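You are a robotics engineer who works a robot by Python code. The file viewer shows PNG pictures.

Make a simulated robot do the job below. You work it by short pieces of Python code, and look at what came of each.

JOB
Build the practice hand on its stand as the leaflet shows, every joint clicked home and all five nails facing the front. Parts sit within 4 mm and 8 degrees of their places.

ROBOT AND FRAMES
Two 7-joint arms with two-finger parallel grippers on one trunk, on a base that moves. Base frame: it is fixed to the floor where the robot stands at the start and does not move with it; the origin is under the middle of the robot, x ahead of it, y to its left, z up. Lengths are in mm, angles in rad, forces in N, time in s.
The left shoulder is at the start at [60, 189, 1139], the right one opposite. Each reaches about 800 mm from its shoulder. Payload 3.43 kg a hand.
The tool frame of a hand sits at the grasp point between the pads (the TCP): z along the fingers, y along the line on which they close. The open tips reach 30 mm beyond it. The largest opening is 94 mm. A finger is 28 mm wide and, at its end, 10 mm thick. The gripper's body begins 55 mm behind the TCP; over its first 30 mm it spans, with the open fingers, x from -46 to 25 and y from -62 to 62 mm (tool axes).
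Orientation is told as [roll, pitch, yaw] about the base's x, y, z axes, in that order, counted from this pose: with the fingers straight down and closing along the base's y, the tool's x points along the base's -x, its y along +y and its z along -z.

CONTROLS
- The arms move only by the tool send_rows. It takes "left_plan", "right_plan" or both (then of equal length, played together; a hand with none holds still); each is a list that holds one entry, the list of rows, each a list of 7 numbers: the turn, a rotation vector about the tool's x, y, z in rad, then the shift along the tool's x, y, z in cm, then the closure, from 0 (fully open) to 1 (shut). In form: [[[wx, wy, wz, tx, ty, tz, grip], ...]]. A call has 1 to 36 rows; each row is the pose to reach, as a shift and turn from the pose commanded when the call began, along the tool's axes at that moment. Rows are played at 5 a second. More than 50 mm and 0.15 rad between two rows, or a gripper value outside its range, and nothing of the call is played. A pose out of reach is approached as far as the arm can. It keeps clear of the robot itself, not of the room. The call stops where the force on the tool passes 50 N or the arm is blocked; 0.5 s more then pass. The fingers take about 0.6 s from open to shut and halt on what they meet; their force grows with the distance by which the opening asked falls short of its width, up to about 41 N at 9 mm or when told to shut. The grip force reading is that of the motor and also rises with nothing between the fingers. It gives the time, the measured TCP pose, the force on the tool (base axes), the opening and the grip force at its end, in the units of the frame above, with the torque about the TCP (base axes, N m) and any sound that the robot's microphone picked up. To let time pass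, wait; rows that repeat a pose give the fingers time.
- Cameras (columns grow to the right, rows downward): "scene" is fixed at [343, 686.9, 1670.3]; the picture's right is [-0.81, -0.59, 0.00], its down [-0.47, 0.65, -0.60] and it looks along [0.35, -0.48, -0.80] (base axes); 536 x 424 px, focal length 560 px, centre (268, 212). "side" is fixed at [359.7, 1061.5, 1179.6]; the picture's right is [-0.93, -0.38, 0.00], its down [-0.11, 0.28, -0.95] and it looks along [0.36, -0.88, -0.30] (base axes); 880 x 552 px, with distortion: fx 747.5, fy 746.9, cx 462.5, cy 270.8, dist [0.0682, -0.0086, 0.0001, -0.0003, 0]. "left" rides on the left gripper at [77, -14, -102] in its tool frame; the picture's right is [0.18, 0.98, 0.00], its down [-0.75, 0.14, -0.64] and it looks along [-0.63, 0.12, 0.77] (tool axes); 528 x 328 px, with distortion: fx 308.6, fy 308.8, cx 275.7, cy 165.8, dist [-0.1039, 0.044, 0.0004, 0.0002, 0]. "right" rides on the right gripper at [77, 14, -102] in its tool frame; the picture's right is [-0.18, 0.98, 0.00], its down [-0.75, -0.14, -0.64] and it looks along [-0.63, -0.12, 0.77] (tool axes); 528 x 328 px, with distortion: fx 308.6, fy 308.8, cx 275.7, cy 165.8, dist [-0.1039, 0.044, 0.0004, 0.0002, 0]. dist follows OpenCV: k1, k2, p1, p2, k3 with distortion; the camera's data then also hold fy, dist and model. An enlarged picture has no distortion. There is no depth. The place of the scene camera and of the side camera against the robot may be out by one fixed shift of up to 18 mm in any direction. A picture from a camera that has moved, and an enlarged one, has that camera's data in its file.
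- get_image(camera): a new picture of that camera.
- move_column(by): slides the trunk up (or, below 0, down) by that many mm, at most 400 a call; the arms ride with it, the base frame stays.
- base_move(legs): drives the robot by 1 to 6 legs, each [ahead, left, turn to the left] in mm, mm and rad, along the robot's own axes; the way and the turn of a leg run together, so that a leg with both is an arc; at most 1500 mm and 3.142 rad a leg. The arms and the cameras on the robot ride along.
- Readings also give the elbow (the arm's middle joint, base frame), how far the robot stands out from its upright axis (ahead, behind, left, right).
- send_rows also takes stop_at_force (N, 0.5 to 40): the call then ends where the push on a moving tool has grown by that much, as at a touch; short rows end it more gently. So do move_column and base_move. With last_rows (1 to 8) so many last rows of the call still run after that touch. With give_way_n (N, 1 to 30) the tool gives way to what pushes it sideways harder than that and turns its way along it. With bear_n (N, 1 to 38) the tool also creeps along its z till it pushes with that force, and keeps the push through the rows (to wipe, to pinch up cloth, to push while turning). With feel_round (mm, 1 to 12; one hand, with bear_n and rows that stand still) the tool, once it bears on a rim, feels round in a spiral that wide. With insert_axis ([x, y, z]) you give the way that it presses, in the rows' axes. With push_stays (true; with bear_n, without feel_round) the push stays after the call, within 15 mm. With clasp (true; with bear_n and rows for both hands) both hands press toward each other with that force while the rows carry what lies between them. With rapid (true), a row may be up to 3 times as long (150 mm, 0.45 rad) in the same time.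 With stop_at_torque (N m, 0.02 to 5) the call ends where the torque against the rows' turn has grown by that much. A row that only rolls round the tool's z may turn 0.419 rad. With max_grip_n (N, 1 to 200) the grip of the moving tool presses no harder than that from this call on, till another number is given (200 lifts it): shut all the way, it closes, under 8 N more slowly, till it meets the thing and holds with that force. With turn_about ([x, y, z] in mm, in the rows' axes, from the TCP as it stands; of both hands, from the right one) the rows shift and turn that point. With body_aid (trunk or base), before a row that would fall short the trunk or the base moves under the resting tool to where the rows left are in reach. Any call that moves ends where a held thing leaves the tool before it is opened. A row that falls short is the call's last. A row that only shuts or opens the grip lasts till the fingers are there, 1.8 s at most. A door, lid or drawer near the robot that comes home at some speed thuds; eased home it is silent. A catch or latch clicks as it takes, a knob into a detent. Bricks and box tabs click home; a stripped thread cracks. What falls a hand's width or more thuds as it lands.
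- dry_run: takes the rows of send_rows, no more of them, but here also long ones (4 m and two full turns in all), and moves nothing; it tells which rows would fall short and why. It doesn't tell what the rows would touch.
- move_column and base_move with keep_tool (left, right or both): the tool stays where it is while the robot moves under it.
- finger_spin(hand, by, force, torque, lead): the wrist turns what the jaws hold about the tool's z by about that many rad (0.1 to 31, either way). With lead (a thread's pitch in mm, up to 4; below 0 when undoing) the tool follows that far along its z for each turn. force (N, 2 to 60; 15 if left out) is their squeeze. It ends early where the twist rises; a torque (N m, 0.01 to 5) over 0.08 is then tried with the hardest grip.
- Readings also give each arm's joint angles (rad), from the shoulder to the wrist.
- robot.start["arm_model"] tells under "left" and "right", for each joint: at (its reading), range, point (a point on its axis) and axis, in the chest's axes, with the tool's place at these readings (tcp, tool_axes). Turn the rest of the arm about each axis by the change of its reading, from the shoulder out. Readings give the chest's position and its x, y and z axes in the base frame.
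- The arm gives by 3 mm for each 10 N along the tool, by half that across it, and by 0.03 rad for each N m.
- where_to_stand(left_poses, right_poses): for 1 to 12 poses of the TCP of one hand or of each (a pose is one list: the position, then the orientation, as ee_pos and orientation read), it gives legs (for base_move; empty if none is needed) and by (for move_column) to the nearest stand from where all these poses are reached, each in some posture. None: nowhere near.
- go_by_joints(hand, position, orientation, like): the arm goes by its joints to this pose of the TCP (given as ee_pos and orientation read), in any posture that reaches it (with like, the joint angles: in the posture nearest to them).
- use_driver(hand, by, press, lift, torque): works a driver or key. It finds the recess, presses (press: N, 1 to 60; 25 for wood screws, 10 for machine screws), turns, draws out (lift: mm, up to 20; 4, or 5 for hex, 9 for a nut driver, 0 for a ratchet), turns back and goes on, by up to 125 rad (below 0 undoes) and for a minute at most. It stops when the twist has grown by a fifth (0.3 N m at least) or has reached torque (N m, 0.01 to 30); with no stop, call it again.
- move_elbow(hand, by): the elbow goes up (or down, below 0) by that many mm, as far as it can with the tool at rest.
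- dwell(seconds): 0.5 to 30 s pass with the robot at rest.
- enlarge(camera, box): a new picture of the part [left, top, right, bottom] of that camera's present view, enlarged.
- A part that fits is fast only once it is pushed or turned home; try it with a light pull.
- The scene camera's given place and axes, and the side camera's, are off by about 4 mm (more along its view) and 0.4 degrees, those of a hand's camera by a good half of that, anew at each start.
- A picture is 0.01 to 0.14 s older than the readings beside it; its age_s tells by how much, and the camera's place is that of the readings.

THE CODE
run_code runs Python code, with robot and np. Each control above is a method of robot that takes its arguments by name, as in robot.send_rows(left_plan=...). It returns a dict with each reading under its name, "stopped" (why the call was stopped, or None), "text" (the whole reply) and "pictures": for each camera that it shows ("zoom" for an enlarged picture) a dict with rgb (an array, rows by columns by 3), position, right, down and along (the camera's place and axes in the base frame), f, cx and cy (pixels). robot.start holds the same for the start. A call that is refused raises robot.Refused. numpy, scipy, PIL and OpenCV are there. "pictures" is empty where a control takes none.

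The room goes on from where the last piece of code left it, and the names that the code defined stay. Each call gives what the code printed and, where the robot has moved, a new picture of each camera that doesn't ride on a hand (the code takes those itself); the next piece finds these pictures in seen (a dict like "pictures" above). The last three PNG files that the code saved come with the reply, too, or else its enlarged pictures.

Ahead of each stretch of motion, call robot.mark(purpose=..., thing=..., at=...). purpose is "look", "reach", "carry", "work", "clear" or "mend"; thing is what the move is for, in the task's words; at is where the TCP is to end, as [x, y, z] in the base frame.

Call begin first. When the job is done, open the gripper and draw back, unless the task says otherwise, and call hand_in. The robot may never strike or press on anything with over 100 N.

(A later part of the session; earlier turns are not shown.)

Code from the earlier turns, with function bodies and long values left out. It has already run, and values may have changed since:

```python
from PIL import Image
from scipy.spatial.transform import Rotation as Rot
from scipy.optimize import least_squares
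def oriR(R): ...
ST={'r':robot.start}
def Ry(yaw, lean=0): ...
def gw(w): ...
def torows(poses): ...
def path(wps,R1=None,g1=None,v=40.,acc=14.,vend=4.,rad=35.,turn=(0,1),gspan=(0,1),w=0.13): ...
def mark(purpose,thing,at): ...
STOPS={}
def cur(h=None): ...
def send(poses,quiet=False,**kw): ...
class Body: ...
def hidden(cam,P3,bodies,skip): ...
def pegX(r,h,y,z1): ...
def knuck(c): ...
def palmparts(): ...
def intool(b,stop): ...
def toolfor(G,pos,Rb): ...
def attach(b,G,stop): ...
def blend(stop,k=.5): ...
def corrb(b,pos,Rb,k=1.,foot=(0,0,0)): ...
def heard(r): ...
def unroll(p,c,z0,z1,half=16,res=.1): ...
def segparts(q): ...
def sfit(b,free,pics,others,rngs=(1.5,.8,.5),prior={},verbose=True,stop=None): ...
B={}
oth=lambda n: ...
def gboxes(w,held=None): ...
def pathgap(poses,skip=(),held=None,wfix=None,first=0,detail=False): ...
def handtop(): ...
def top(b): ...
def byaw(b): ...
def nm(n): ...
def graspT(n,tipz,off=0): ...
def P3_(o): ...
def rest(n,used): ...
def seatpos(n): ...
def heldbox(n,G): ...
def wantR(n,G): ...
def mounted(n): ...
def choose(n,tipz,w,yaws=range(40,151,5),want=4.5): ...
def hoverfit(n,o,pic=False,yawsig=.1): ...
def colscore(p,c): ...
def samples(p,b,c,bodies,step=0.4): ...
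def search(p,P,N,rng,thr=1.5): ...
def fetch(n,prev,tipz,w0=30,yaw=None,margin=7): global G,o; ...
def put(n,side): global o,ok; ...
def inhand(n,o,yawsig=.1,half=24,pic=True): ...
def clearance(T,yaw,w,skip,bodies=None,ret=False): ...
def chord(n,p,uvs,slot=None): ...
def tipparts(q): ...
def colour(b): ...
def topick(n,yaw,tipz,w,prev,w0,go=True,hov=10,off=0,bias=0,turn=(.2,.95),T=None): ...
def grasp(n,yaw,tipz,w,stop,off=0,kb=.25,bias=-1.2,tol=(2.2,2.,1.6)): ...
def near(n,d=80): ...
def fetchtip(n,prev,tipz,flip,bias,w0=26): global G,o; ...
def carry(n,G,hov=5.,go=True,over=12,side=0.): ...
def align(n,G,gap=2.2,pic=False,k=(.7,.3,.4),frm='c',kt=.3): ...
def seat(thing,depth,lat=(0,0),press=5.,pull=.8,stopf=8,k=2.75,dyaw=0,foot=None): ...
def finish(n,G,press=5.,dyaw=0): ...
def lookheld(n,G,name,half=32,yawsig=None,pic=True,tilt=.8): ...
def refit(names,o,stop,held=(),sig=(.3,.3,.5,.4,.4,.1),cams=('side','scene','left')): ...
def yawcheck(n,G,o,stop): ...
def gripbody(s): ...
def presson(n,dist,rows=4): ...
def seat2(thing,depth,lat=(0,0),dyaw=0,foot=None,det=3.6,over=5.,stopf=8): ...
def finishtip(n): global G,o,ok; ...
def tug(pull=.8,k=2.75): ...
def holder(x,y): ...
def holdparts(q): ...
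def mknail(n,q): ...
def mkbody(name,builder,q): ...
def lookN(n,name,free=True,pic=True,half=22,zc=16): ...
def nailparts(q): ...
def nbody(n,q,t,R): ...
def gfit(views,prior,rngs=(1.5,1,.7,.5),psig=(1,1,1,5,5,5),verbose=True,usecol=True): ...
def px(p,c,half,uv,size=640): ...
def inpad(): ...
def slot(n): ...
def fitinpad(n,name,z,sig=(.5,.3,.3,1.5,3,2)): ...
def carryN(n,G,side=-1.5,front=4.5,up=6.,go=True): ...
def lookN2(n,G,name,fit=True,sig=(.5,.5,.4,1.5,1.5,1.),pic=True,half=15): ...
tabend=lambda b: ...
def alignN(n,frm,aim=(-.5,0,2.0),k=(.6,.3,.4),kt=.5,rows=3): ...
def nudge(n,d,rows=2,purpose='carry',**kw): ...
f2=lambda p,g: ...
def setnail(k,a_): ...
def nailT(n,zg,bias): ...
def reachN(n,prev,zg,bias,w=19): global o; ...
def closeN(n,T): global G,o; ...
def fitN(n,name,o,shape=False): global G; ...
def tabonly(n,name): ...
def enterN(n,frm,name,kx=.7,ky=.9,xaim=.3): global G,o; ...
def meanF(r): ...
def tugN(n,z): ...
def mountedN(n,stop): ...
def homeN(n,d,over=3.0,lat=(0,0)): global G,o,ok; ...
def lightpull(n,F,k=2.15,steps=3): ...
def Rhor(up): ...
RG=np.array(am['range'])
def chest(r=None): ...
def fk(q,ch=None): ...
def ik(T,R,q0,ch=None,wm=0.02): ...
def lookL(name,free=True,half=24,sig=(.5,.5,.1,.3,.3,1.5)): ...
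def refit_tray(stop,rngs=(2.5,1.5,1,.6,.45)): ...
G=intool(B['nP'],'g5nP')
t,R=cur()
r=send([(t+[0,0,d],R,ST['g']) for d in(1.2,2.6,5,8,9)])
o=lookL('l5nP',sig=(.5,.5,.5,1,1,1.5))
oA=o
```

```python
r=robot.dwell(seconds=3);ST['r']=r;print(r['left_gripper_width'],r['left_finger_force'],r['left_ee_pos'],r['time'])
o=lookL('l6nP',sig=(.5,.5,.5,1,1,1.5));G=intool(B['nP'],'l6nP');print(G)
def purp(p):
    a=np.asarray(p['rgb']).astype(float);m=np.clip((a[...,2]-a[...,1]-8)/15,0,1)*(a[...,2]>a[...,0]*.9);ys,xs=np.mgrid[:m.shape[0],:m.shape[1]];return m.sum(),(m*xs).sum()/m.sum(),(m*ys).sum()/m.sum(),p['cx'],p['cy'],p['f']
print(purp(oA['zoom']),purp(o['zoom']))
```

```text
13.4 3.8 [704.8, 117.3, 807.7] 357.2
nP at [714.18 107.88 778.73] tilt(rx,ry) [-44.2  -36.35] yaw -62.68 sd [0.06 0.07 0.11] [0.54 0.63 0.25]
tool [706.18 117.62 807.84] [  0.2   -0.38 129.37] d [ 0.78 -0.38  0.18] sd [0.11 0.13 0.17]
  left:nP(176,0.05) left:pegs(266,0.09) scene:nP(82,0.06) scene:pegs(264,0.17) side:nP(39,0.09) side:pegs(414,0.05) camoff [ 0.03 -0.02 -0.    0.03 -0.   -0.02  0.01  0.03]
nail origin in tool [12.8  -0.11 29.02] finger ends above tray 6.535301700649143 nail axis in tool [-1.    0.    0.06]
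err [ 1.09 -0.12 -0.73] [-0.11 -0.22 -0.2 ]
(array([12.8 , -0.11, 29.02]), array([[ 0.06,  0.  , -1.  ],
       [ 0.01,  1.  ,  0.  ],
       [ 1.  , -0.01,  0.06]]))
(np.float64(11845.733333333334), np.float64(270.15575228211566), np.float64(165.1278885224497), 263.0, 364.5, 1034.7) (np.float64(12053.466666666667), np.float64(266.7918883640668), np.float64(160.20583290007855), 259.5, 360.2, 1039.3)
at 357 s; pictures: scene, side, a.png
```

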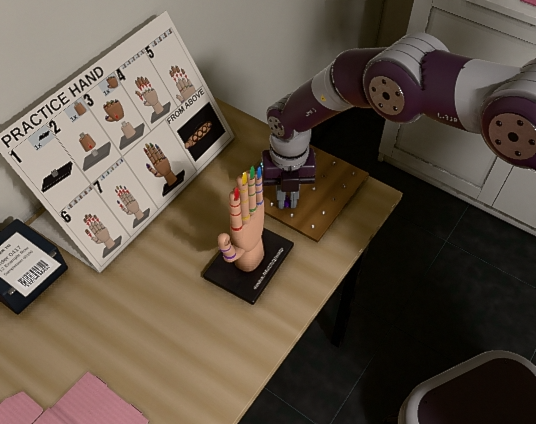

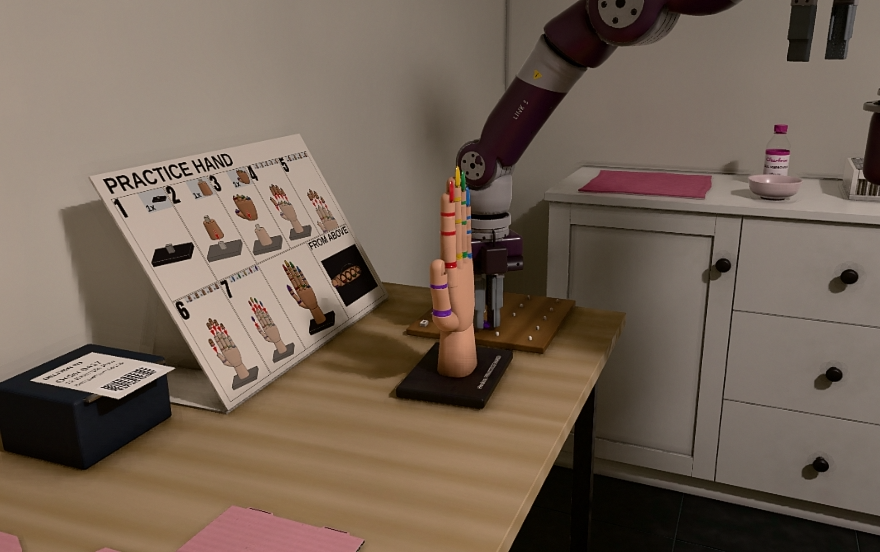

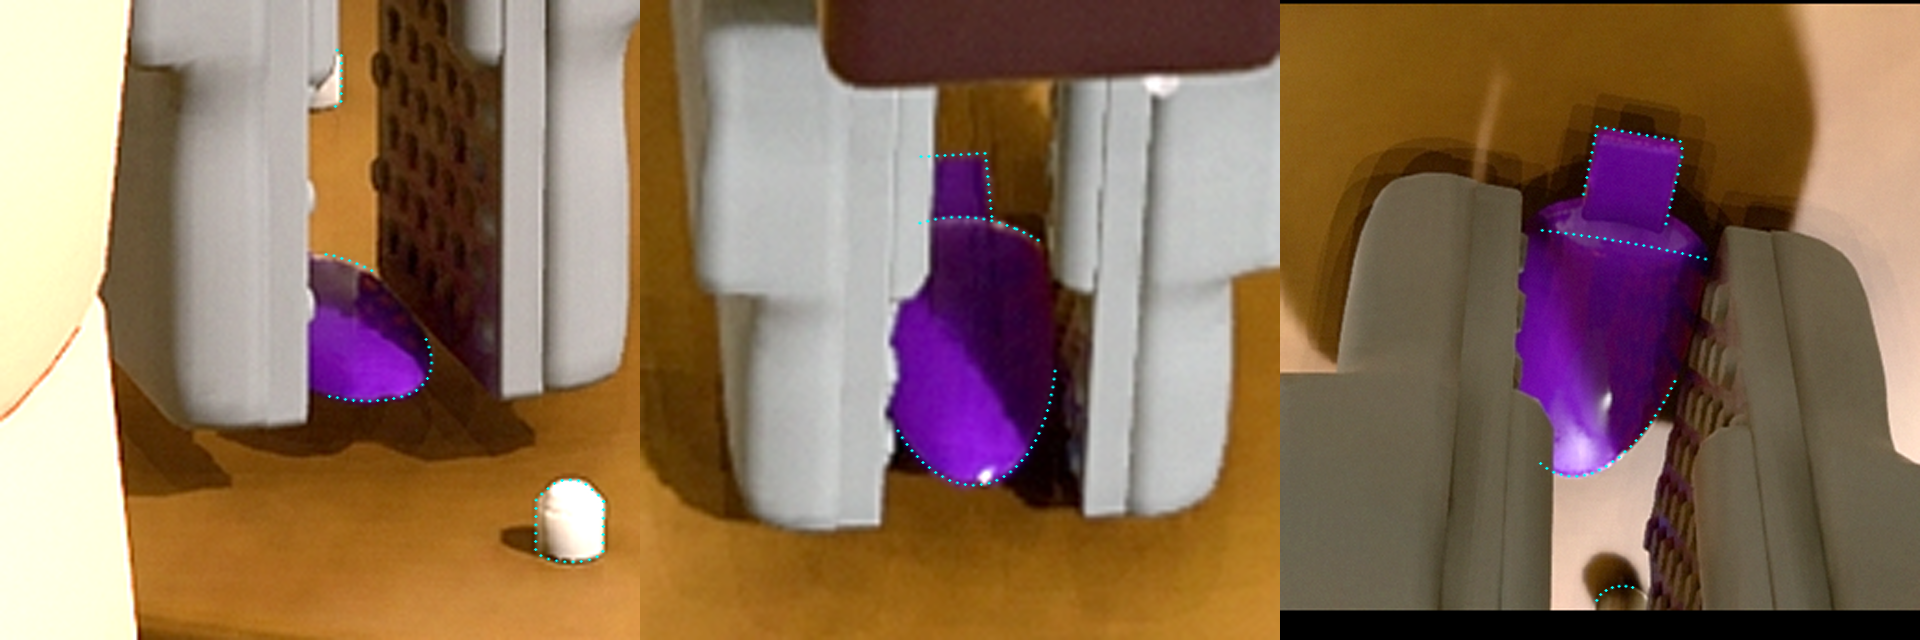

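```python
f,Rs=slot('nP');ex,ey,ez=Rs.T;yT=np.degrees(np.arctan2(ex[1],ex[0]));print(yT)
Rf=Ry(yT,-95.3);print('nail tilt',np.degrees(Rot.from_matrix(Rs.T@Rf@G[1]).as_rotvec()),Rf[:,2])
te=G[0]+G[1]@[0,0,-6.4];print('tab end in tool',te)
Th=f+Rs@[-8,0,5]-Rf@te;print(Th)
def carrypath(mode,via,span=(.06,.9),lspan=(.15,.9),**kw):
    P=path(via+[Th-ex*30,Th],Rf,turn=span,**kw)
    if mode=='geo': return P
    t0,Rc=cur();X=np.array([t0]+[p[0] for p in P]);out=[]
    tot=np.linalg.norm(Rot.from_matrix(Rc.T@Rf).as_rotvec());y0=np.degrees(oriR(Rc))[2];E0=Ry(y0).T@Rc
    for p,R,g in P:
        u=np.linalg.norm(Rot.from_matrix(Rc.T@R).as_rotvec())/tot;v=u**mode
        out.append((p,Ry(y0+(yT-y0)*u,-95.3*v)@Rot.from_rotvec(Rot.from_matrix(E0).as_rotvec()*(1-u)).as_matrix(),g))
    return out
t0=cur()[0]
for mode in('geo',1.,1.3):
    P=carrypath(mode,[t0+[-4,4,60],[610,215,935]],v=32,acc=8,rad=[40,70,22],w=.115)
    q=np.array(ST['r']['left_joint angles']);Q=[q];er=[]
    for p,R,g in P: q,e=ik(p,R,q);Q.append(q);er.append(e)
    Q=np.array(Q);mg=np.minimum(Q-RG[:,0],RG[:,1]-Q).min(0)
    st=[np.linalg.norm(Rot.from_matrix(a[1].T@b[1]).as_rotvec()) for a,b in zip([cur()]+P,P)]
    print(mode,len(P),'maxturn',max(st),'err',max(er),'margins',mg,'maxstep',np.abs(np.diff(Q,axis=0)).max(0),'end',Q[-1])
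    pathgap(P,skip=('nP',),held=heldbox('nP',G))
    if len(P)<=36: print(robot.dry_run(left_plan=[torows(P)])['text'][:900])
```

```text
7.251175438539959
nail tilt [-0.06 -2.09  0.4 ] [0.99 0.13 0.09]
tab end in tool [19.19 -0.12 28.67]
[638.74 326.12 942.54]
geo 28 maxturn 0.11240088532686139 err 15.930382766881234 margins [1.62 0.52 0.   0.48 0.   0.   0.  ] maxstep [0.1  0.19 0.38 0.25 0.21 0.06 0.09] end [ 0.63  0.53  1.66  0.53 -2.86  0.96  3.  ]
gaps 33.7tB 33.3tB 35.2tB 41.8tB 44.6tB 44.6mB 45.6mB 40.8palm 34.4palm 30.7palm 25.6palm 22.2palm 21.6palm 22.4palm 22.9pB 25.0pB 27.2pB 29.7pB 32.7pB 34.2palm 35.5palm 36.6palm 36.7palm 35.5palm 33.9pR 21.9tP 10.8tP 5.7tP
left hand would fall short: row 13, 14, 15, 16, 17, 18, 19, 20, 21, 22, 23, 24, 25, 26, 27, 28 (row 13: joint 3, 7 at its end (1 is at the shoulder); short by 11.0 mm and 0.122 rad; another posture of the arm reaches the last pose; with body_aid the robot looks for a place from which the rows are in reach)
1.0 28 maxturn 0.12256456567159611 err 15.91897646926389 margins [1.62 0.48 0.   0.5  0.   0.   0.  ] maxstep [0.09 0.21 0.43 0.24 0.2  0.07 0.1 ] end [ 0.63  0.53  1.66  0.53 -2.86  0.96  3.  ]
gaps 33.7tB 33.3tB 35.2tB 42.4tB 43.1pB 42.0mB 42.1mB 42.8palm 36.0palm 30.8palm 28.3palm 25.7palm 23.0palm 22.5palm 23.4palm 24.8pB 26.4pB 29.3pB 31.9pG 32.5pG 33.4pG 35.4pG 36.2pY 35.9pY 33.9pR 21.9tP 10.8tP 5.7tP
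left hand would fall short: row 16, 17, 18, 19, 20, 21, 22, 23, 24, 25, 26, 27, 28 (row 16: joint 6 at its end (1 is at the shoulder); short by 3.0 mm and 0.07 rad; another posture of the arm reaches the last pose; with body_aid the robot looks for a place from which the rows are in reach)
1.3 28 maxturn 0.13553855687019628 err 15.913519405167026 margins [1.62 0.47 0.   0.5  0.   0.   0.  ] maxstep [0.09 0.19 0.36 0.24 0.2  0.07 0.12] end [ 0.63  0.53  1.66  0.53 -2.86  0.96  3.  ]
gaps 33.7tB 33.3tB 35.1tB 39.6tB 39.7tB 36.7pB 35.0mB 34.5mB 34.3tB 33.7palm 29.9palm 28.4palm 25.6palm 23.7palm 23.9palm 25.0palm 26.6palm 28.7palm 31.4pG 32.5pG 33.0pG 34.7pG 35.5pY 36.0pY 33.9pR 21.9tP 10.8tP 5.7tP
left hand would fall short: row 19, 20, 21, 22, 23, 24, 25, 26, 27, 28 (row 19: joint 3, 6 at its end (1 is at the shoulder); short by 7.0 mm and 0.087 rad; another posture of the arm reaches the last pose; with body_aid the robot looks for a place from which the rows are in reach)
at 357 s; pictures: scene, side
```

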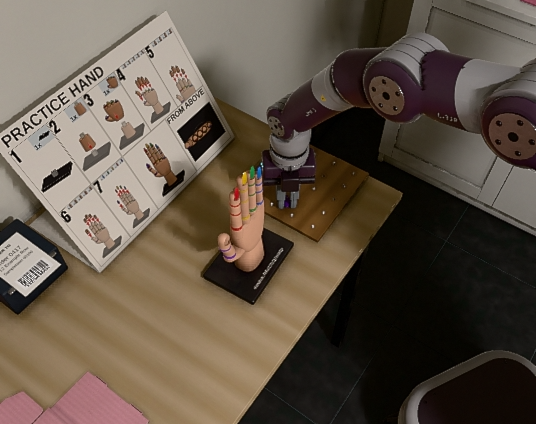

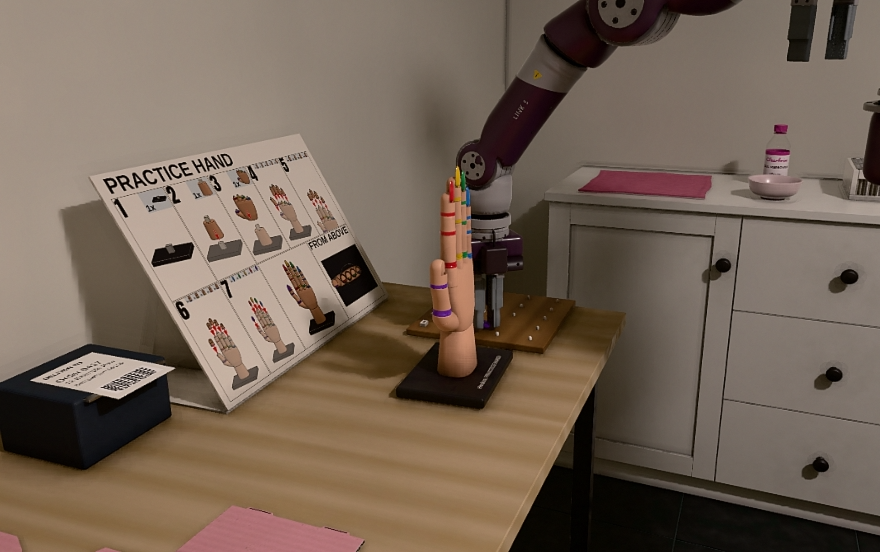

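```python
q0=np.array(ST['r']['left_joint angles']);print('q0',q0,'RG',RG.T)
rng=np.random.default_rng(0);sol=[]
for k in range(150):
    qs=RG[:,0]+(RG[:,1]-RG[:,0])*rng.random(7);q,e=ik(Th,Rf,qs,wm=.005)
    if e<.1 and not any(np.abs(q-s).max()<.25 for s in sol): sol.append(q)
for q in sorted(sol,key=lambda q:np.abs(q-q0).sum()):
    pts=fk(q)[2];print(q,'margin',np.minimum(q-RG[:,0],RG[:,1]-q).min().round(2),'elbow',pts[3],'wrist',pts[5])
```

```text
q0 [ 0.35  1.28  0.37  0.84 -0.    0.66  2.43] RG [[-2.25 -0.31 -0.45  0.03 -2.86 -2.01 -3.  ]
 [ 2.25  2.71  1.66  2.57  2.86  0.96  3.  ]]
[ 0.94  0.85  1.32  1.05 -0.3  -1.73 -0.02] margin 0.27 elbow [ 422.65  294.18 1195.98] wrist [436.25 300.34 923.65]
[-2.21  2.33  1.19  1.17  1.95 -0.32  1.21] margin 0.05 elbow [190.27 189.81 964.5 ] wrist [436.25 300.31 923.66]
[-2.21  2.32  1.21  1.15 -1.17  0.32 -1.96] margin 0.05 elbow [190.58 189.95 966.59] wrist [436.25 300.33 923.6 ]
at 357 s; pictures: none, as the robot has not moved
```

```python
qf=sorted(sol,key=lambda q:np.abs(q-q0).sum())[0]
t0,Rc=cur();qs0,_=ik(t0,Rc,q0,wm=.005);print(qs0)
def jpath(via,qa,qb,Rend,span=(.04,.88),**kw):
    P=path(via,Rend,turn=span,**kw);tot=np.linalg.norm(Rot.from_matrix(Rc.T@Rend).as_rotvec());out=[];Q=[];q=qa
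    for p,R,g in P:
        u=np.linalg.norm(Rot.from_matrix(Rc.T@R).as_rotvec())/tot
        if u>1-1e-6 or u<1e-6: q,e=ik(p,R,q,wm=.005);out.append((p,R,g));Q.append(q);continue
        qi=qa+(qb-qa)*u
        def res(x):
            t_,R_,_=fk(x);return np.r_[(t_-p)/2,(x-qi)*[1,1,1,1,3,1,1],Rot.from_matrix(R_@fk(qi)[1].T).as_rotvec()*3]
        q=least_squares(res,qi).x;out.append((p,fk(q)[1],g));Q.append(q)
    return out,np.array(Q)
qb,_=ik(Th-ex*22,Rf,qf,wm=.005);print(qb)
P,Q=jpath([t0+[-5,3,55],[600,205,935],Th-ex*34,Th],qs0,qb,Rf,v=32,acc=8,rad=[40,70,24],w=.095)
st=[np.linalg.norm(Rot.from_matrix(a[1].T@b[1]).as_rotvec()) for a,b in zip([cur()]+P,P)]
print(len(P),np.round(st,3));
for (p,R,g),q in zip(P,Q): print(p.round(),R[:,2],q,fk(q)[2][5].round())
pathgap(P,skip=('nP',),held=heldbox('nP',G))
if len(P)<=36: print(robot.dry_run(left_plan=[torows(P)])['text'][:900])
```

```text
[ 0.35  1.42  0.04  1.07 -0.01  0.62  2.43]
[ 0.96  0.83  1.35  1.1  -0.33 -1.79 -0.04]
32 [0.   0.01 0.07 0.1  0.1  0.1  0.1  0.11 0.11 0.11 0.11 0.11 0.11 0.12 0.12 0.12 0.12 0.12 0.12 0.12 0.12 0.12 0.11 0.11 0.11 0.11 0.11 0.11 0.07 0.   0.   0.  ]
[704. 118. 816.] [-0.01  0.   -1.  ] [ 0.35  1.39  0.05  1.1  -0.01  0.62  2.43] [ 707.  117. 1021.]
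[703. 119. 832.] [-0.02  0.01 -1.  ] [ 0.35  1.34  0.06  1.14 -0.01  0.63  2.42] [ 706.  118. 1037.]
[698. 123. 850.] [ 0.02  0.01 -1.  ] [ 0.35  1.23  0.11  1.22 -0.02  0.56  2.36] [ 694.  122. 1055.]
[693. 127. 861.] [ 0.07  0.   -1.  ] [ 0.36  1.13  0.18  1.3  -0.03  0.46  2.28] [ 679.  127. 1066.]
[688. 131. 869.] [ 0.12 -0.01 -0.99] [ 0.37  1.05  0.25  1.36 -0.04  0.35  2.2 ] [ 662.  132. 1072.]
[683. 135. 874.] [ 0.18 -0.01 -0.98] [ 0.37  0.98  0.31  1.42 -0.05  0.25  2.12] [ 646.  138. 1076.]
[677. 140. 879.] [ 0.24 -0.02 -0.97] [ 0.38  0.91  0.38  1.47 -0.06  0.14  2.04] [ 629.  145. 1079.]
[672. 145. 884.] [ 0.29 -0.03 -0.96] [ 0.39  0.85  0.44  1.52 -0.07  0.03  1.95] [ 612.  151. 1080.]
[666. 149. 888.] [ 0.35 -0.04 -0.93] [ 0.41  0.79  0.51  1.56 -0.08 -0.08  1.86] [ 594.  158. 1079.]
[660. 154. 892.] [ 0.41 -0.06 -0.91] [ 0.42  0.74  0.57  1.6  -0.09 -0.19  1.76] [ 576.  166. 1079.]
[655. 159. 896.] [ 0.47 -0.07 -0.88] [ 0.44  0.69  0.63  1.63 -0.09 -0.31  1.67] [ 559.  172. 1077.]
[649. 164. 900.] [ 0.52 -0.07 -0.85] [ 0.45  0.65  0.69  1.66 -0.1  -0.42  1.57] [ 541.  179. 1074.]
[643. 169. 904.] [ 0.58 -0.08 -0.81] [ 0.47  0.61  0.75  1.69 -0.11 -0.54  1.47] [ 524.  186. 1070.]
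[638. 174. 908.] [ 0.64 -0.09 -0.77] [ 0.49  0.58  0.81  1.7  -0.12 -0.66  1.36] [ 507.  192. 1065.]
[633. 179. 912.] [ 0.69 -0.09 -0.72] [ 0.51  0.56  0.87  1.72 -0.12 -0.78  1.26] [ 491.  198. 1059.]
[628. 185. 916.] [ 0.74 -0.09 -0.67] [ 0.53  0.55  0.93  1.72 -0.13 -0.89  1.15] [ 476.  204. 1052.]
[623. 191. 919.] [ 0.79 -0.09 -0.61] [ 0.56  0.54  0.99  1.71 -0.15 -1.01  1.05] [ 462.  210. 1044.]
[619. 198. 922.] [ 0.83 -0.09 -0.55] [ 0.58  0.54  1.04  1.7  -0.16 -1.12  0.94] [ 449.  216. 1035.]
[615. 205. 926.] [ 0.87 -0.08 -0.49] [ 0.61  0.54  1.1   1.67 -0.17 -1.23  0.83] [ 437.  221. 1026.]
[611. 212. 928.] [ 0.9  -0.07 -0.43] [ 0.64  0.55  1.15  1.64 -0.19 -1.33  0.73] [ 426.  226. 1016.]
[609. 220. 931.] [ 0.93 -0.06 -0.36] [ 0.67  0.57  1.2   1.59 -0.2  -1.42  0.63] [ 418.  231. 1005.]
[606. 228. 933.] [ 0.95 -0.04 -0.3 ] [ 0.7   0.59  1.25  1.54 -0.22 -1.5   0.52] [411. 236. 994.]
[604. 236. 935.] [ 0.97 -0.03 -0.23] [ 0.73  0.62  1.29  1.49 -0.23 -1.58  0.42] [405. 241. 983.]
[603. 244. 937.] [ 0.99 -0.01 -0.17] [ 0.75  0.64  1.32  1.42 -0.25 -1.65  0.33] [401. 246. 971.]
[603. 252. 938.] [ 0.99  0.01 -0.11] [ 0.78  0.68  1.35  1.36 -0.26 -1.7   0.23] [399. 251. 960.]
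[602. 261. 939.] [ 1.    0.02 -0.05] [ 0.81  0.72  1.38  1.29 -0.28 -1.76  0.14] [398. 257. 948.]
[603. 273. 939.] [1.   0.05 0.01] [ 0.84  0.76  1.39  1.22 -0.29 -1.8   0.05] [398. 263. 937.]
[604. 289. 940.] [0.99 0.08 0.07] [ 0.89  0.8   1.4   1.15 -0.31 -1.83 -0.03] [400. 274. 926.]
[607. 311. 942.] [0.99 0.13 0.09] [ 0.93  0.82  1.38  1.12 -0.3  -1.83 -0.05] [405. 285. 923.]
[620. 323. 942.] [0.99 0.13 0.09] [ 0.96  0.83  1.35  1.09 -0.32 -1.78 -0.04] [418. 297. 924.]
[632. 325. 943.] [0.99 0.13 0.09] [ 0.94  0.84  1.33  1.06 -0.31 -1.75 -0.03] [430. 299. 924.]
[639. 326. 943.] [0.99 0.13 0.09] [ 0.94  0.85  1.32  1.05 -0.3  -1.73 -0.02] [436. 300. 924.]
gaps 33.6tB 33.1tB 35.5nB 35.1nB 32.2tB 29.5tB 27.9tB 27.1nB 28.5nB 30.0mB 32.4mB 35.8mB 40.2tB 43.0palm 41.0palm 39.9palm 39.5palm 39.5palm 40.1palm 40.8pB 41.8pB 42.8pB 44.6mB 45.6pY 45.8pY 45.9pY 44.2palm 41.9palm 36.8tP 22.5tP 10.9tP 5.7tP
every row is in reach
at 357 s; pictures: scene, side
```

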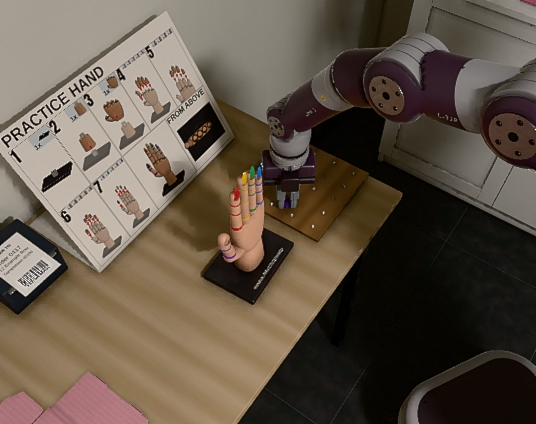

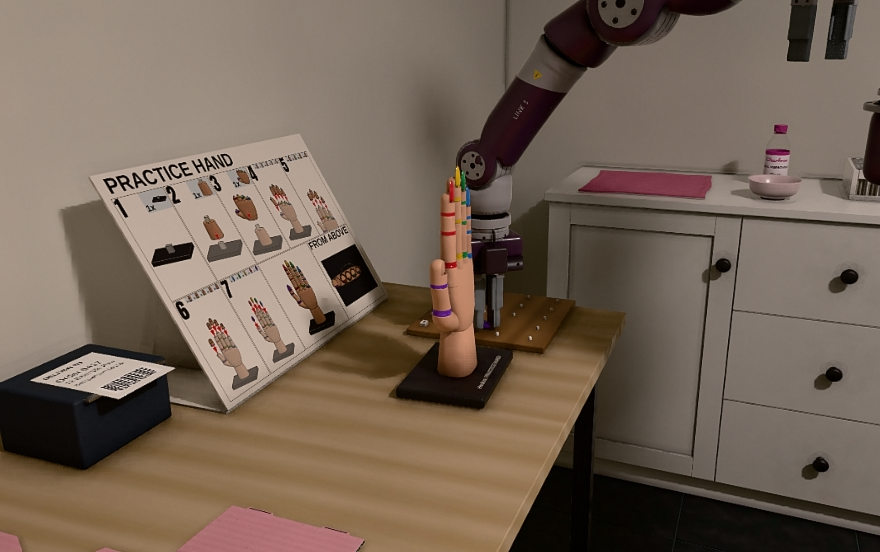

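```python
Th=f+Rs@[-10,0,5]-Rf@te
P,Q=jpath([t0+[-7,-2,52],[598,200,935],Th-ex*32,Th],q0,qb,Rf,span=(.04,.87),v=30,acc=5,vend=3,rad=[40,70,24],w=.098)
st=[np.linalg.norm(Rot.from_matrix(a[1].T@b[1]).as_rotvec()) for a,b in zip([cur()]+P,P)]
print(len(P),np.round(st,3),P[-1][2],ST['g'],[np.round(p[0]) for p in P[-5:]])
gp=pathgap(P,skip=('nP',),held=heldbox('nP',G))
dr=robot.dry_run(left_plan=[torows(P)])['text'];print(dr)
if 'every row is in reach' in dr and gp>6 and max(st)<.145:
    mark('carry',nm('nP'),Th);r=send(P);print(r['text'])
```

```text
34 [0.   0.   0.03 0.08 0.1  0.1  0.1  0.11 0.11 0.11 0.11 0.11 0.11 0.12 0.12 0.12 0.12 0.12 0.12 0.12 0.12 0.12 0.12 0.11 0.11 0.11 0.11 0.11 0.09 0.05 0.   0.   0.   0.  ] 0.874468085106383 0.874468085106383 [array([606., 308., 942.]), array([614., 320., 942.]), array([624., 324., 943.]), array([632., 325., 943.]), array([637., 326., 943.])]
gaps 34.2tB 33.9tB 34.1tB 35.8nB 35.9nB 35.2tB 33.4tB 32.1tB 32.2nB 34.5nB 35.5mB 38.2mB 41.7tB 46.5tB 47.5palm 45.8palm 44.6palm 43.9palm 43.2palm 43.0palm 43.9palm 44.9palm 45.7palm 46.7pG 47.7pY 47.5pY 46.8palm 44.6palm 42.0palm 38.4pR 28.6tP 18.1tP 10.8tP 7.0tP
every row is in reach
t 364.3 pos [636.7, 327.2, 944.1] ori [ 178.25  -84.57 -171.26] F [-0.4, 0.3, -0.5]  T [-0.02, 0.02, 0.02] w 13.4 gf 4.0 stop None
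    cmd [636.76 325.87 942.54] [-180.    -84.7  -172.75]
time: 364.3
left_ee_pos: [636.7, 327.2, 944.1]
left_orientation: [3.111, -1.476, -2.989]
left_wrist_force: [-0.4, 0.3, -0.5]
left_torque: [-0.02, 0.02, 0.02]
left_gripper_width: 13.4
left_finger_force: 4.0
left_joint angles: [0.942, 0.806, 1.384, 1.005, -0.307, -1.717, -0.019]
left_elbow: [415.7, 291.0, 1196.4]
right_ee_pos: [309.4, -186.1, 1164.6]
right_orientation: [-0.001, 0.002, -0.514]
right_wrist_force: [-0.2, -1.2, 0.3]
right_torque: [-0.01, -0.01, 0.02]
right_gripper_width: 94.0
right_finger_force: 0.1
right_joint angles: [-0.316, 0.002, 0.157, 2.108, 0.0, 0.874, 0.316]
right_elbow: [84.3, -140.5, 1517.4]
left joints allow a turn about the tool's z of: [2.967, -2.967]
trunk travel left (down, up): [-781.0, 209.0]
robot x, y, heading: [71.0, 66.7, -0.513]
stands out: [403.0, 252.0, 541.0, 270.0]
chest position: [68.0, 65.3, 1206.8]
chest axes: [[0.871, -0.4912, -0.0009], [0.4912, 0.871, -0.0011], [0.0013, 0.0005, 1.0]]
at 364 s; pictures: scene, side
```

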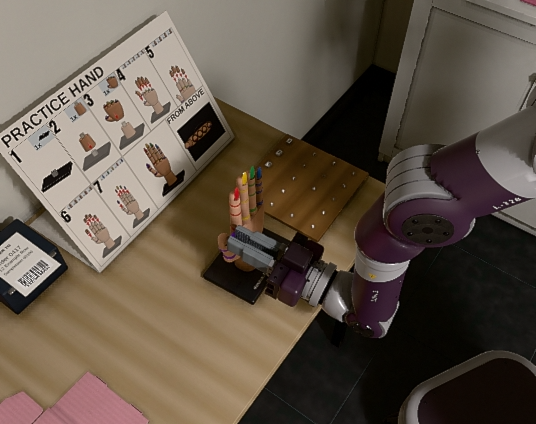

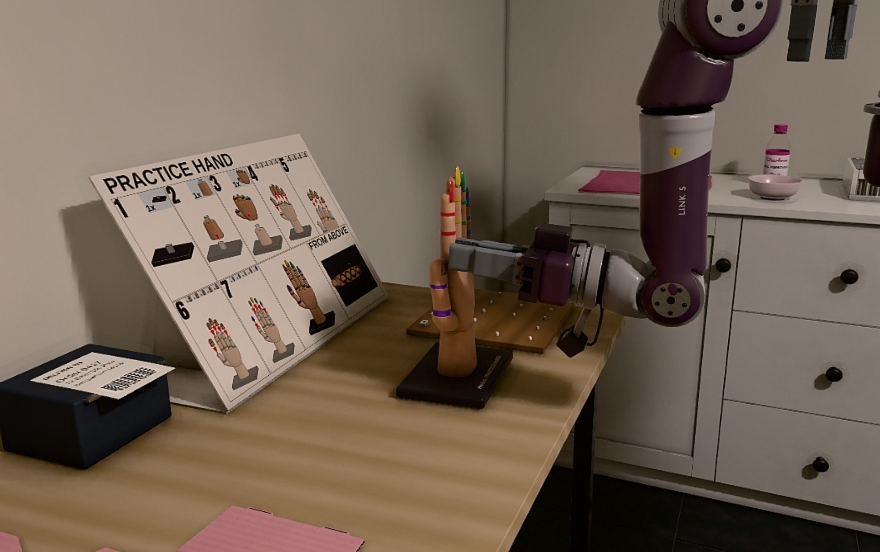

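```python
G6=G
o=lookN2('nP',G,'h1nP',fit=False,half=20)
Image.fromarray(np.clip(np.asarray(o['full']['rgb']).astype(float)*1.6,0,255).astype(np.uint8)).resize((1056,656),Image.BICUBIC).save('b.png')
print(STOPS['h1nP'])
```

```text
err [0.44 0.56 0.66] [ 0.14 -0.26 -0.11]
tab end - slot mouth [-9.41  0.47  5.81] tilt [ 0.05 -2.37  0.28]
{'t': array([636.68, 326.63, 944.67]), 'R': array([[ 0.09, -0.12,  0.99],
       [ 0.01,  0.99,  0.12],
       [-1.  ,  0.  ,  0.1 ]]), 'd': array([ 0.52, -0.2 , -1.48, -0.  , -0.  ,  0.  ]), 'w': 13.4, 'loose': 1.0}
at 364 s; pictures: a.png, b.png
```

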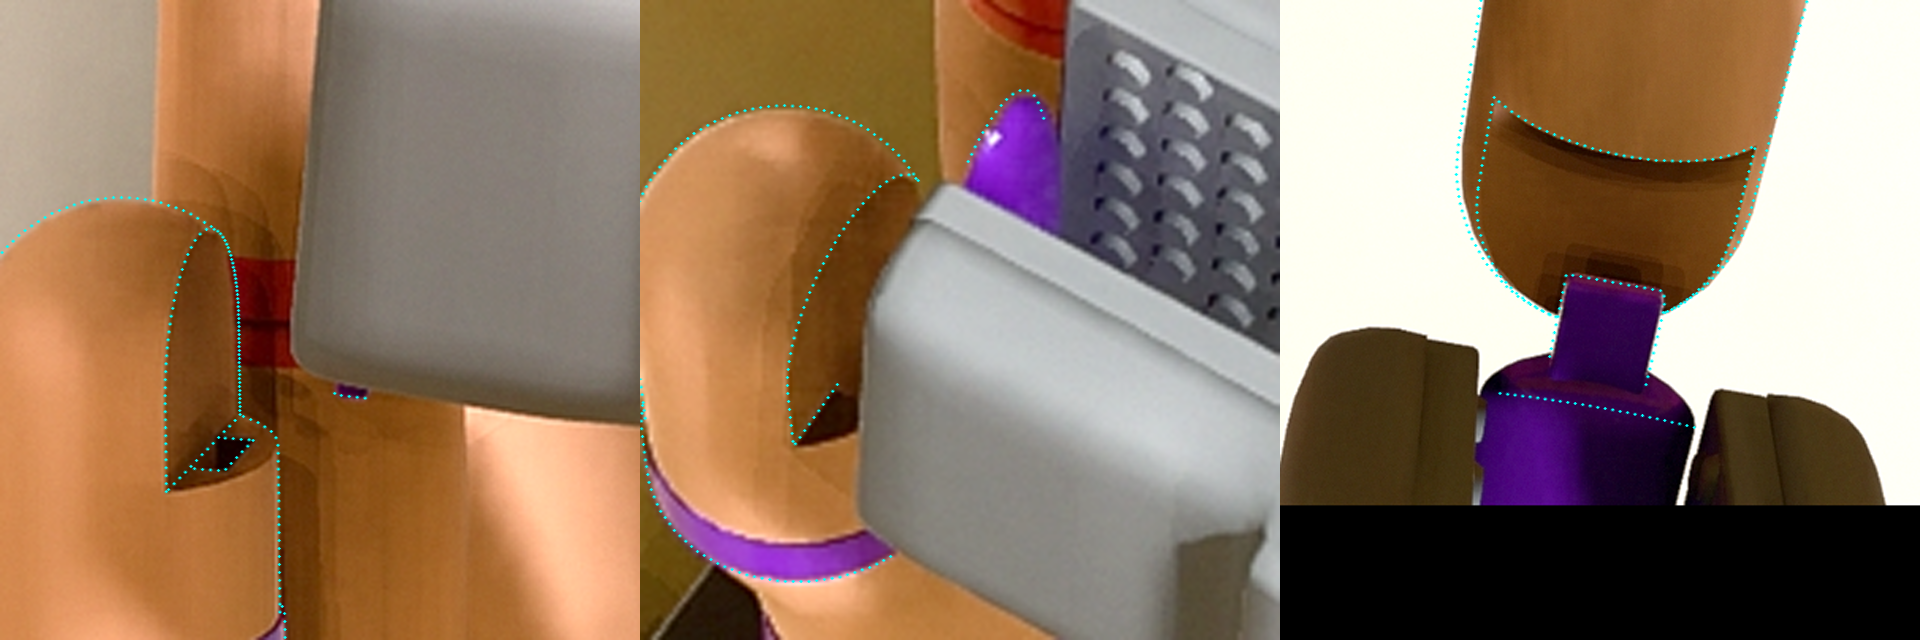

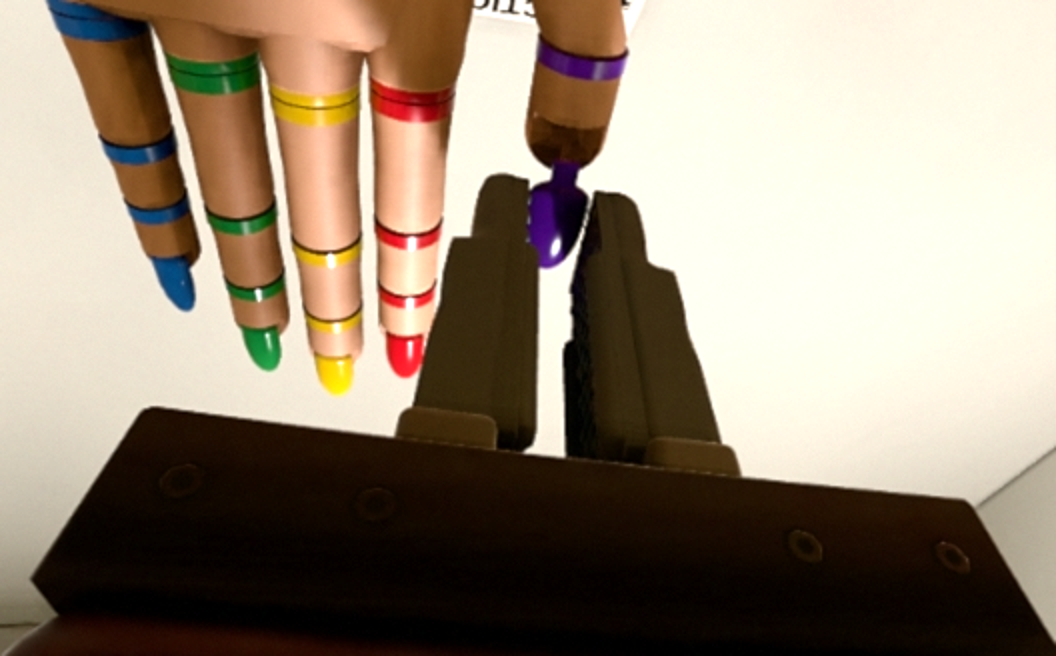

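```python
t,R=cur();e=Rs.T@(tabend(B['nP'])-f);d=np.array([-1.3,0,2.3])-e;d[1]*=.8
mark('carry',nm('nP'),t+Rs@d)
r=send([(t+Rs@(d*u),R,ST['g']) for u in([.3,.4,.3],[.65,.8,.7],[.9,1,.95],[1,1,1])],stop_at_force=2.5)
o=lookN2('nP',G,'h2nP',fit=False,half=13)
```

```text
t 365.3 pos [645.5, 327.6, 939.6] ori [ 177.9   -84.51 -170.91] F [0.8, -0.7, 0.0]  T [-0.03, -0.02, 0.01] w 13.4 gf 3.9 stop None
    cmd [644.86 326.52 939.03] [-180.    -84.7  -172.75]
err [1.02 0.78 0.93] [ 0.17 -0.28 -0.1 ]
tab end - slot mouth [-0.7   0.25  2.58] tilt [ 0.07 -2.39  0.29]
at 365 s; pictures: scene, side, a.png
```

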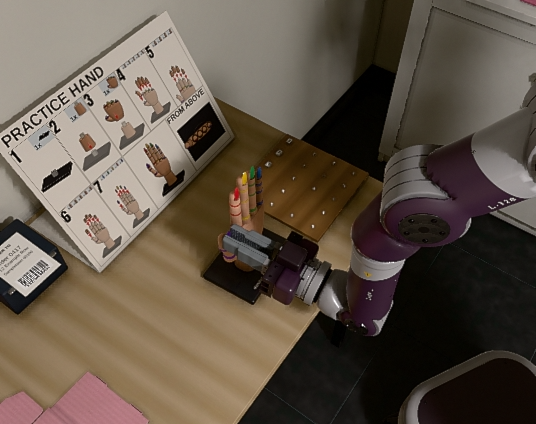

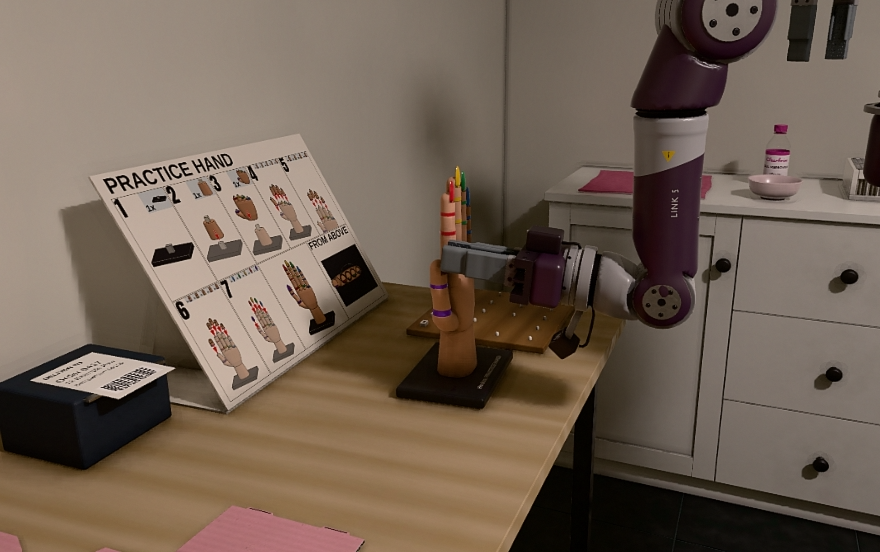

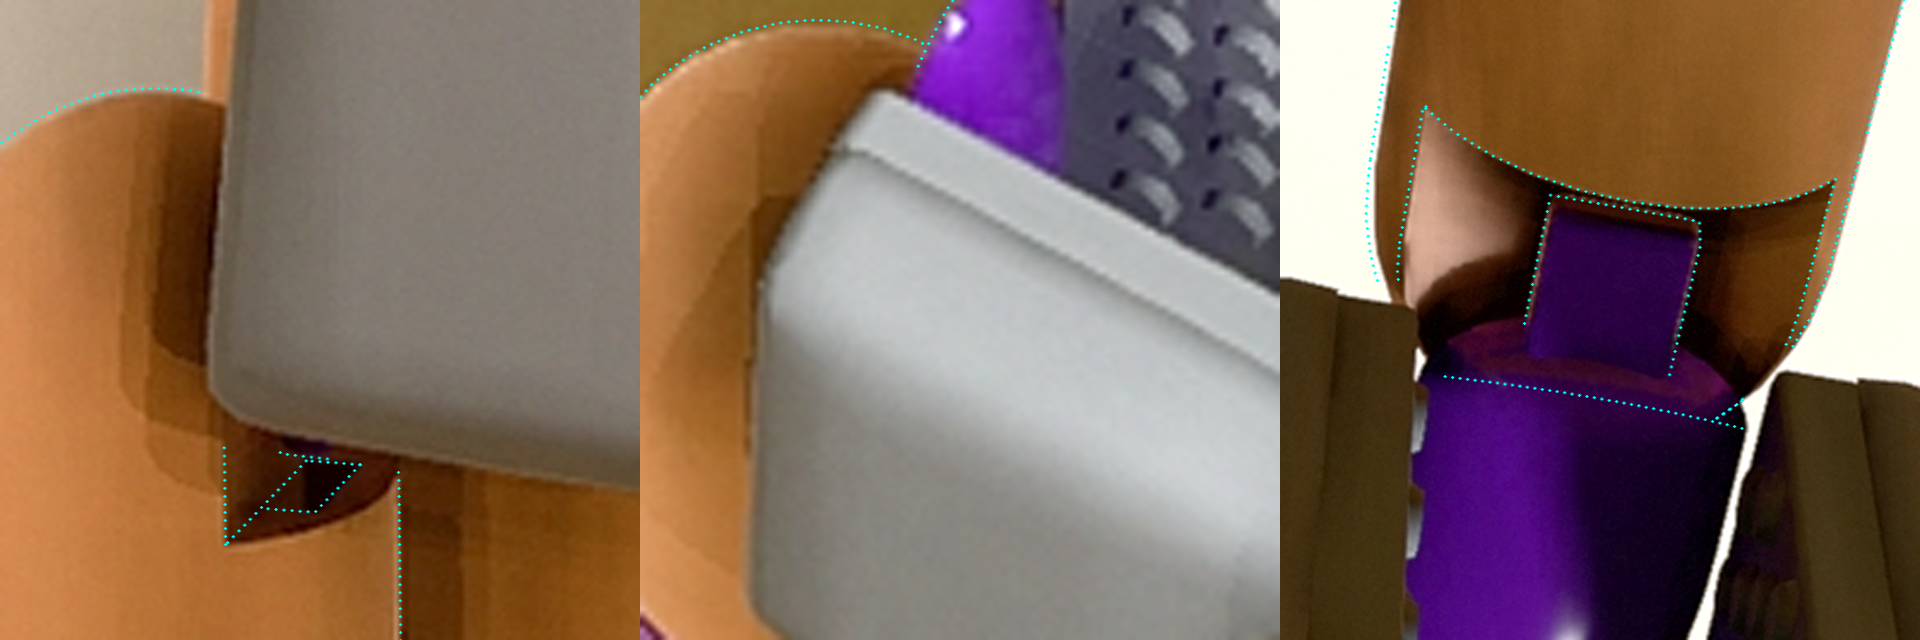

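```python
t,R=cur();e=Rs.T@(tabend(B['nP'])-f);d=np.array([.1,0,.9])-e
mark('work',nm('nP'),t+Rs@d)
r=send([(t+Rs@(d*u),R,ST['g']) for u in([.6,.6,.4],[1,1,.85],[1,1,1],[1,1,1])],stop_at_force=2.5);print(meanF(r))
o=lookN2('nP',G,'h3nP',fit=False,half=11)
```

```text
t 366.3 pos [646.5, 327.4, 936.5] ori [ 178.19  -84.57 -170.91] F [0.4, -0.2, -0.2]  T [0.01, 0.04, 0.01] w 13.4 gf 4.0 stop None
    cmd [645.68 326.37 937.35] [-180.    -84.7  -172.75]
[0.4, -0.2, -0.2]
err [ 0.76  0.54 -0.35] [ 0.11 -0.22 -0.02]
tab end - slot mouth [-0.2  -0.17 -0.41] tilt [ 0.02 -2.33  0.38]
at 366 s; pictures: scene, side, a.png
```

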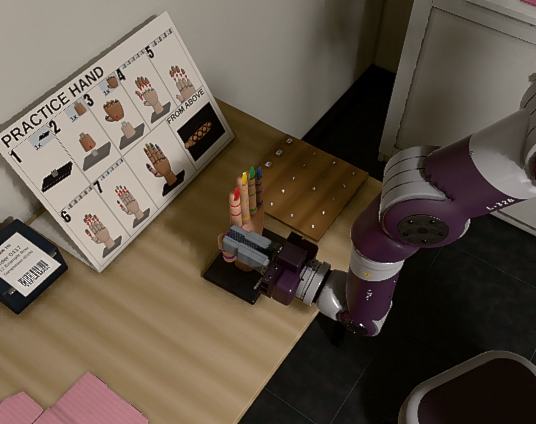

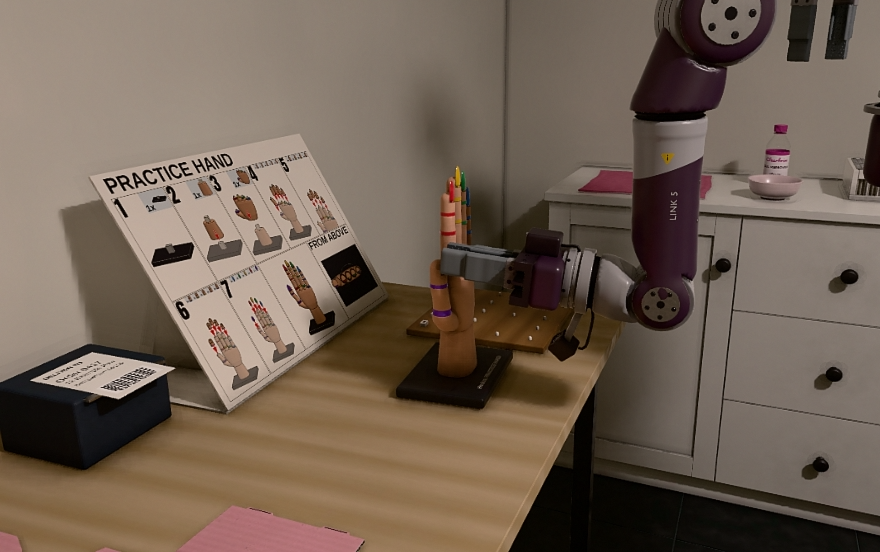

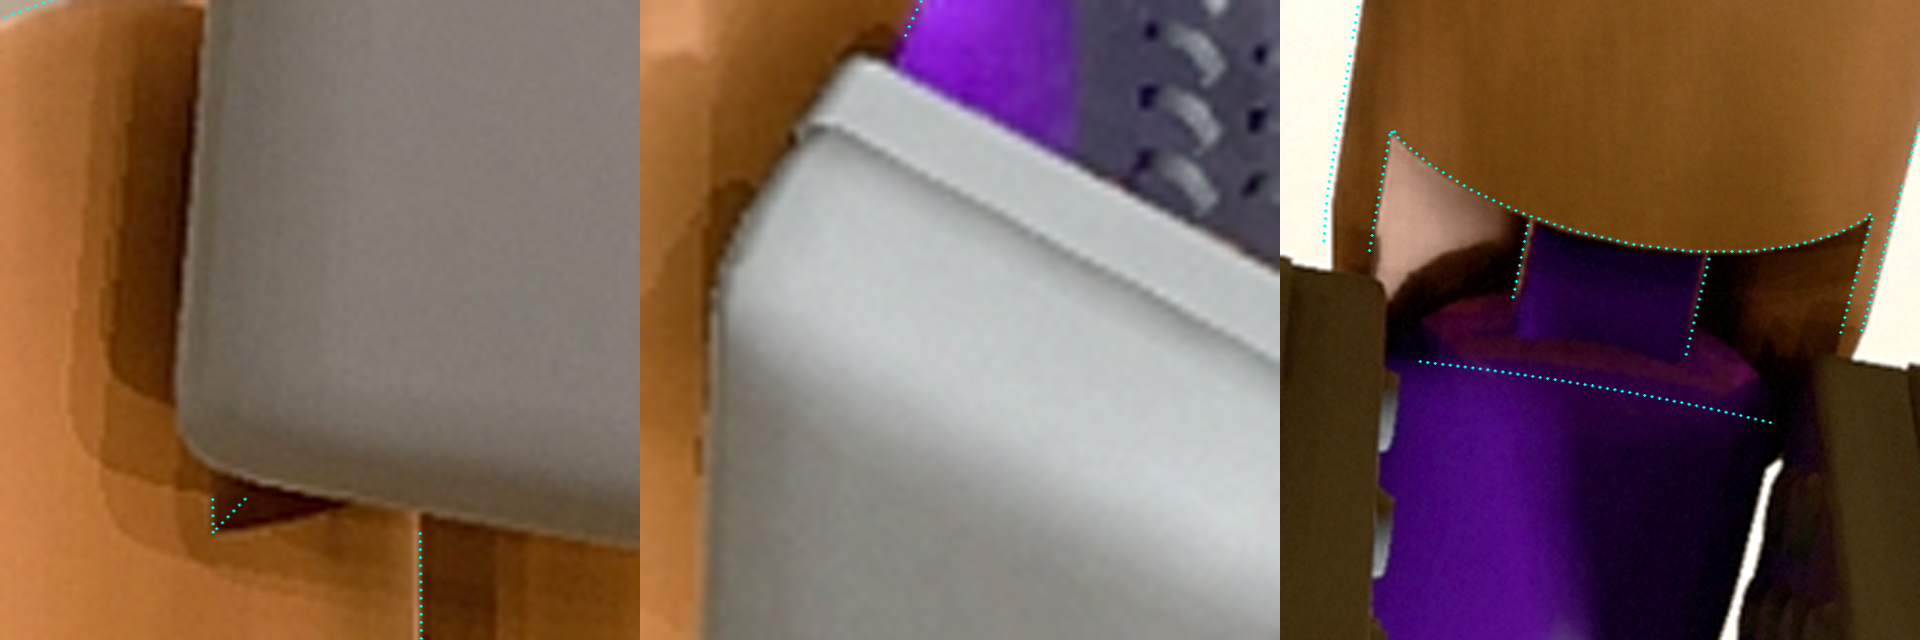

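```python
t,R=cur();d=np.array([.3,.1,-1.8])
mark('work',nm('nP'),t+Rs@[.3,.1,-4])
r=send([(t+Rs@(d*u),R,ST['g']) for u in([.8,.8,.1],[1,1,.4],[1,1,.7],[1,1,1],[1,1,1])],stop_at_force=2.);print(meanF(r))
o=lookN2('nP',G,'h4nP',fit=False,half=11)
```

```text
t 367.5 pos [647.0, 327.3, 936.1] ori [ 178.08  -84.57 -170.91] F [0.8, -1.3, -0.8]  T [0.0, 0.0, -0.01] w 13.4 gf 3.9 stop None
    cmd [645.96 326.51 935.55] [-180.    -84.7  -172.75]
[0.8, -1.3, -0.8]
err [1.   0.34 1.06] [ 0.13 -0.22 -0.05]
tab end - slot mouth [ 0.31 -0.31 -0.8 ] tilt [ 0.04 -2.33  0.34]
at 368 s; pictures: scene, side, a.png
```

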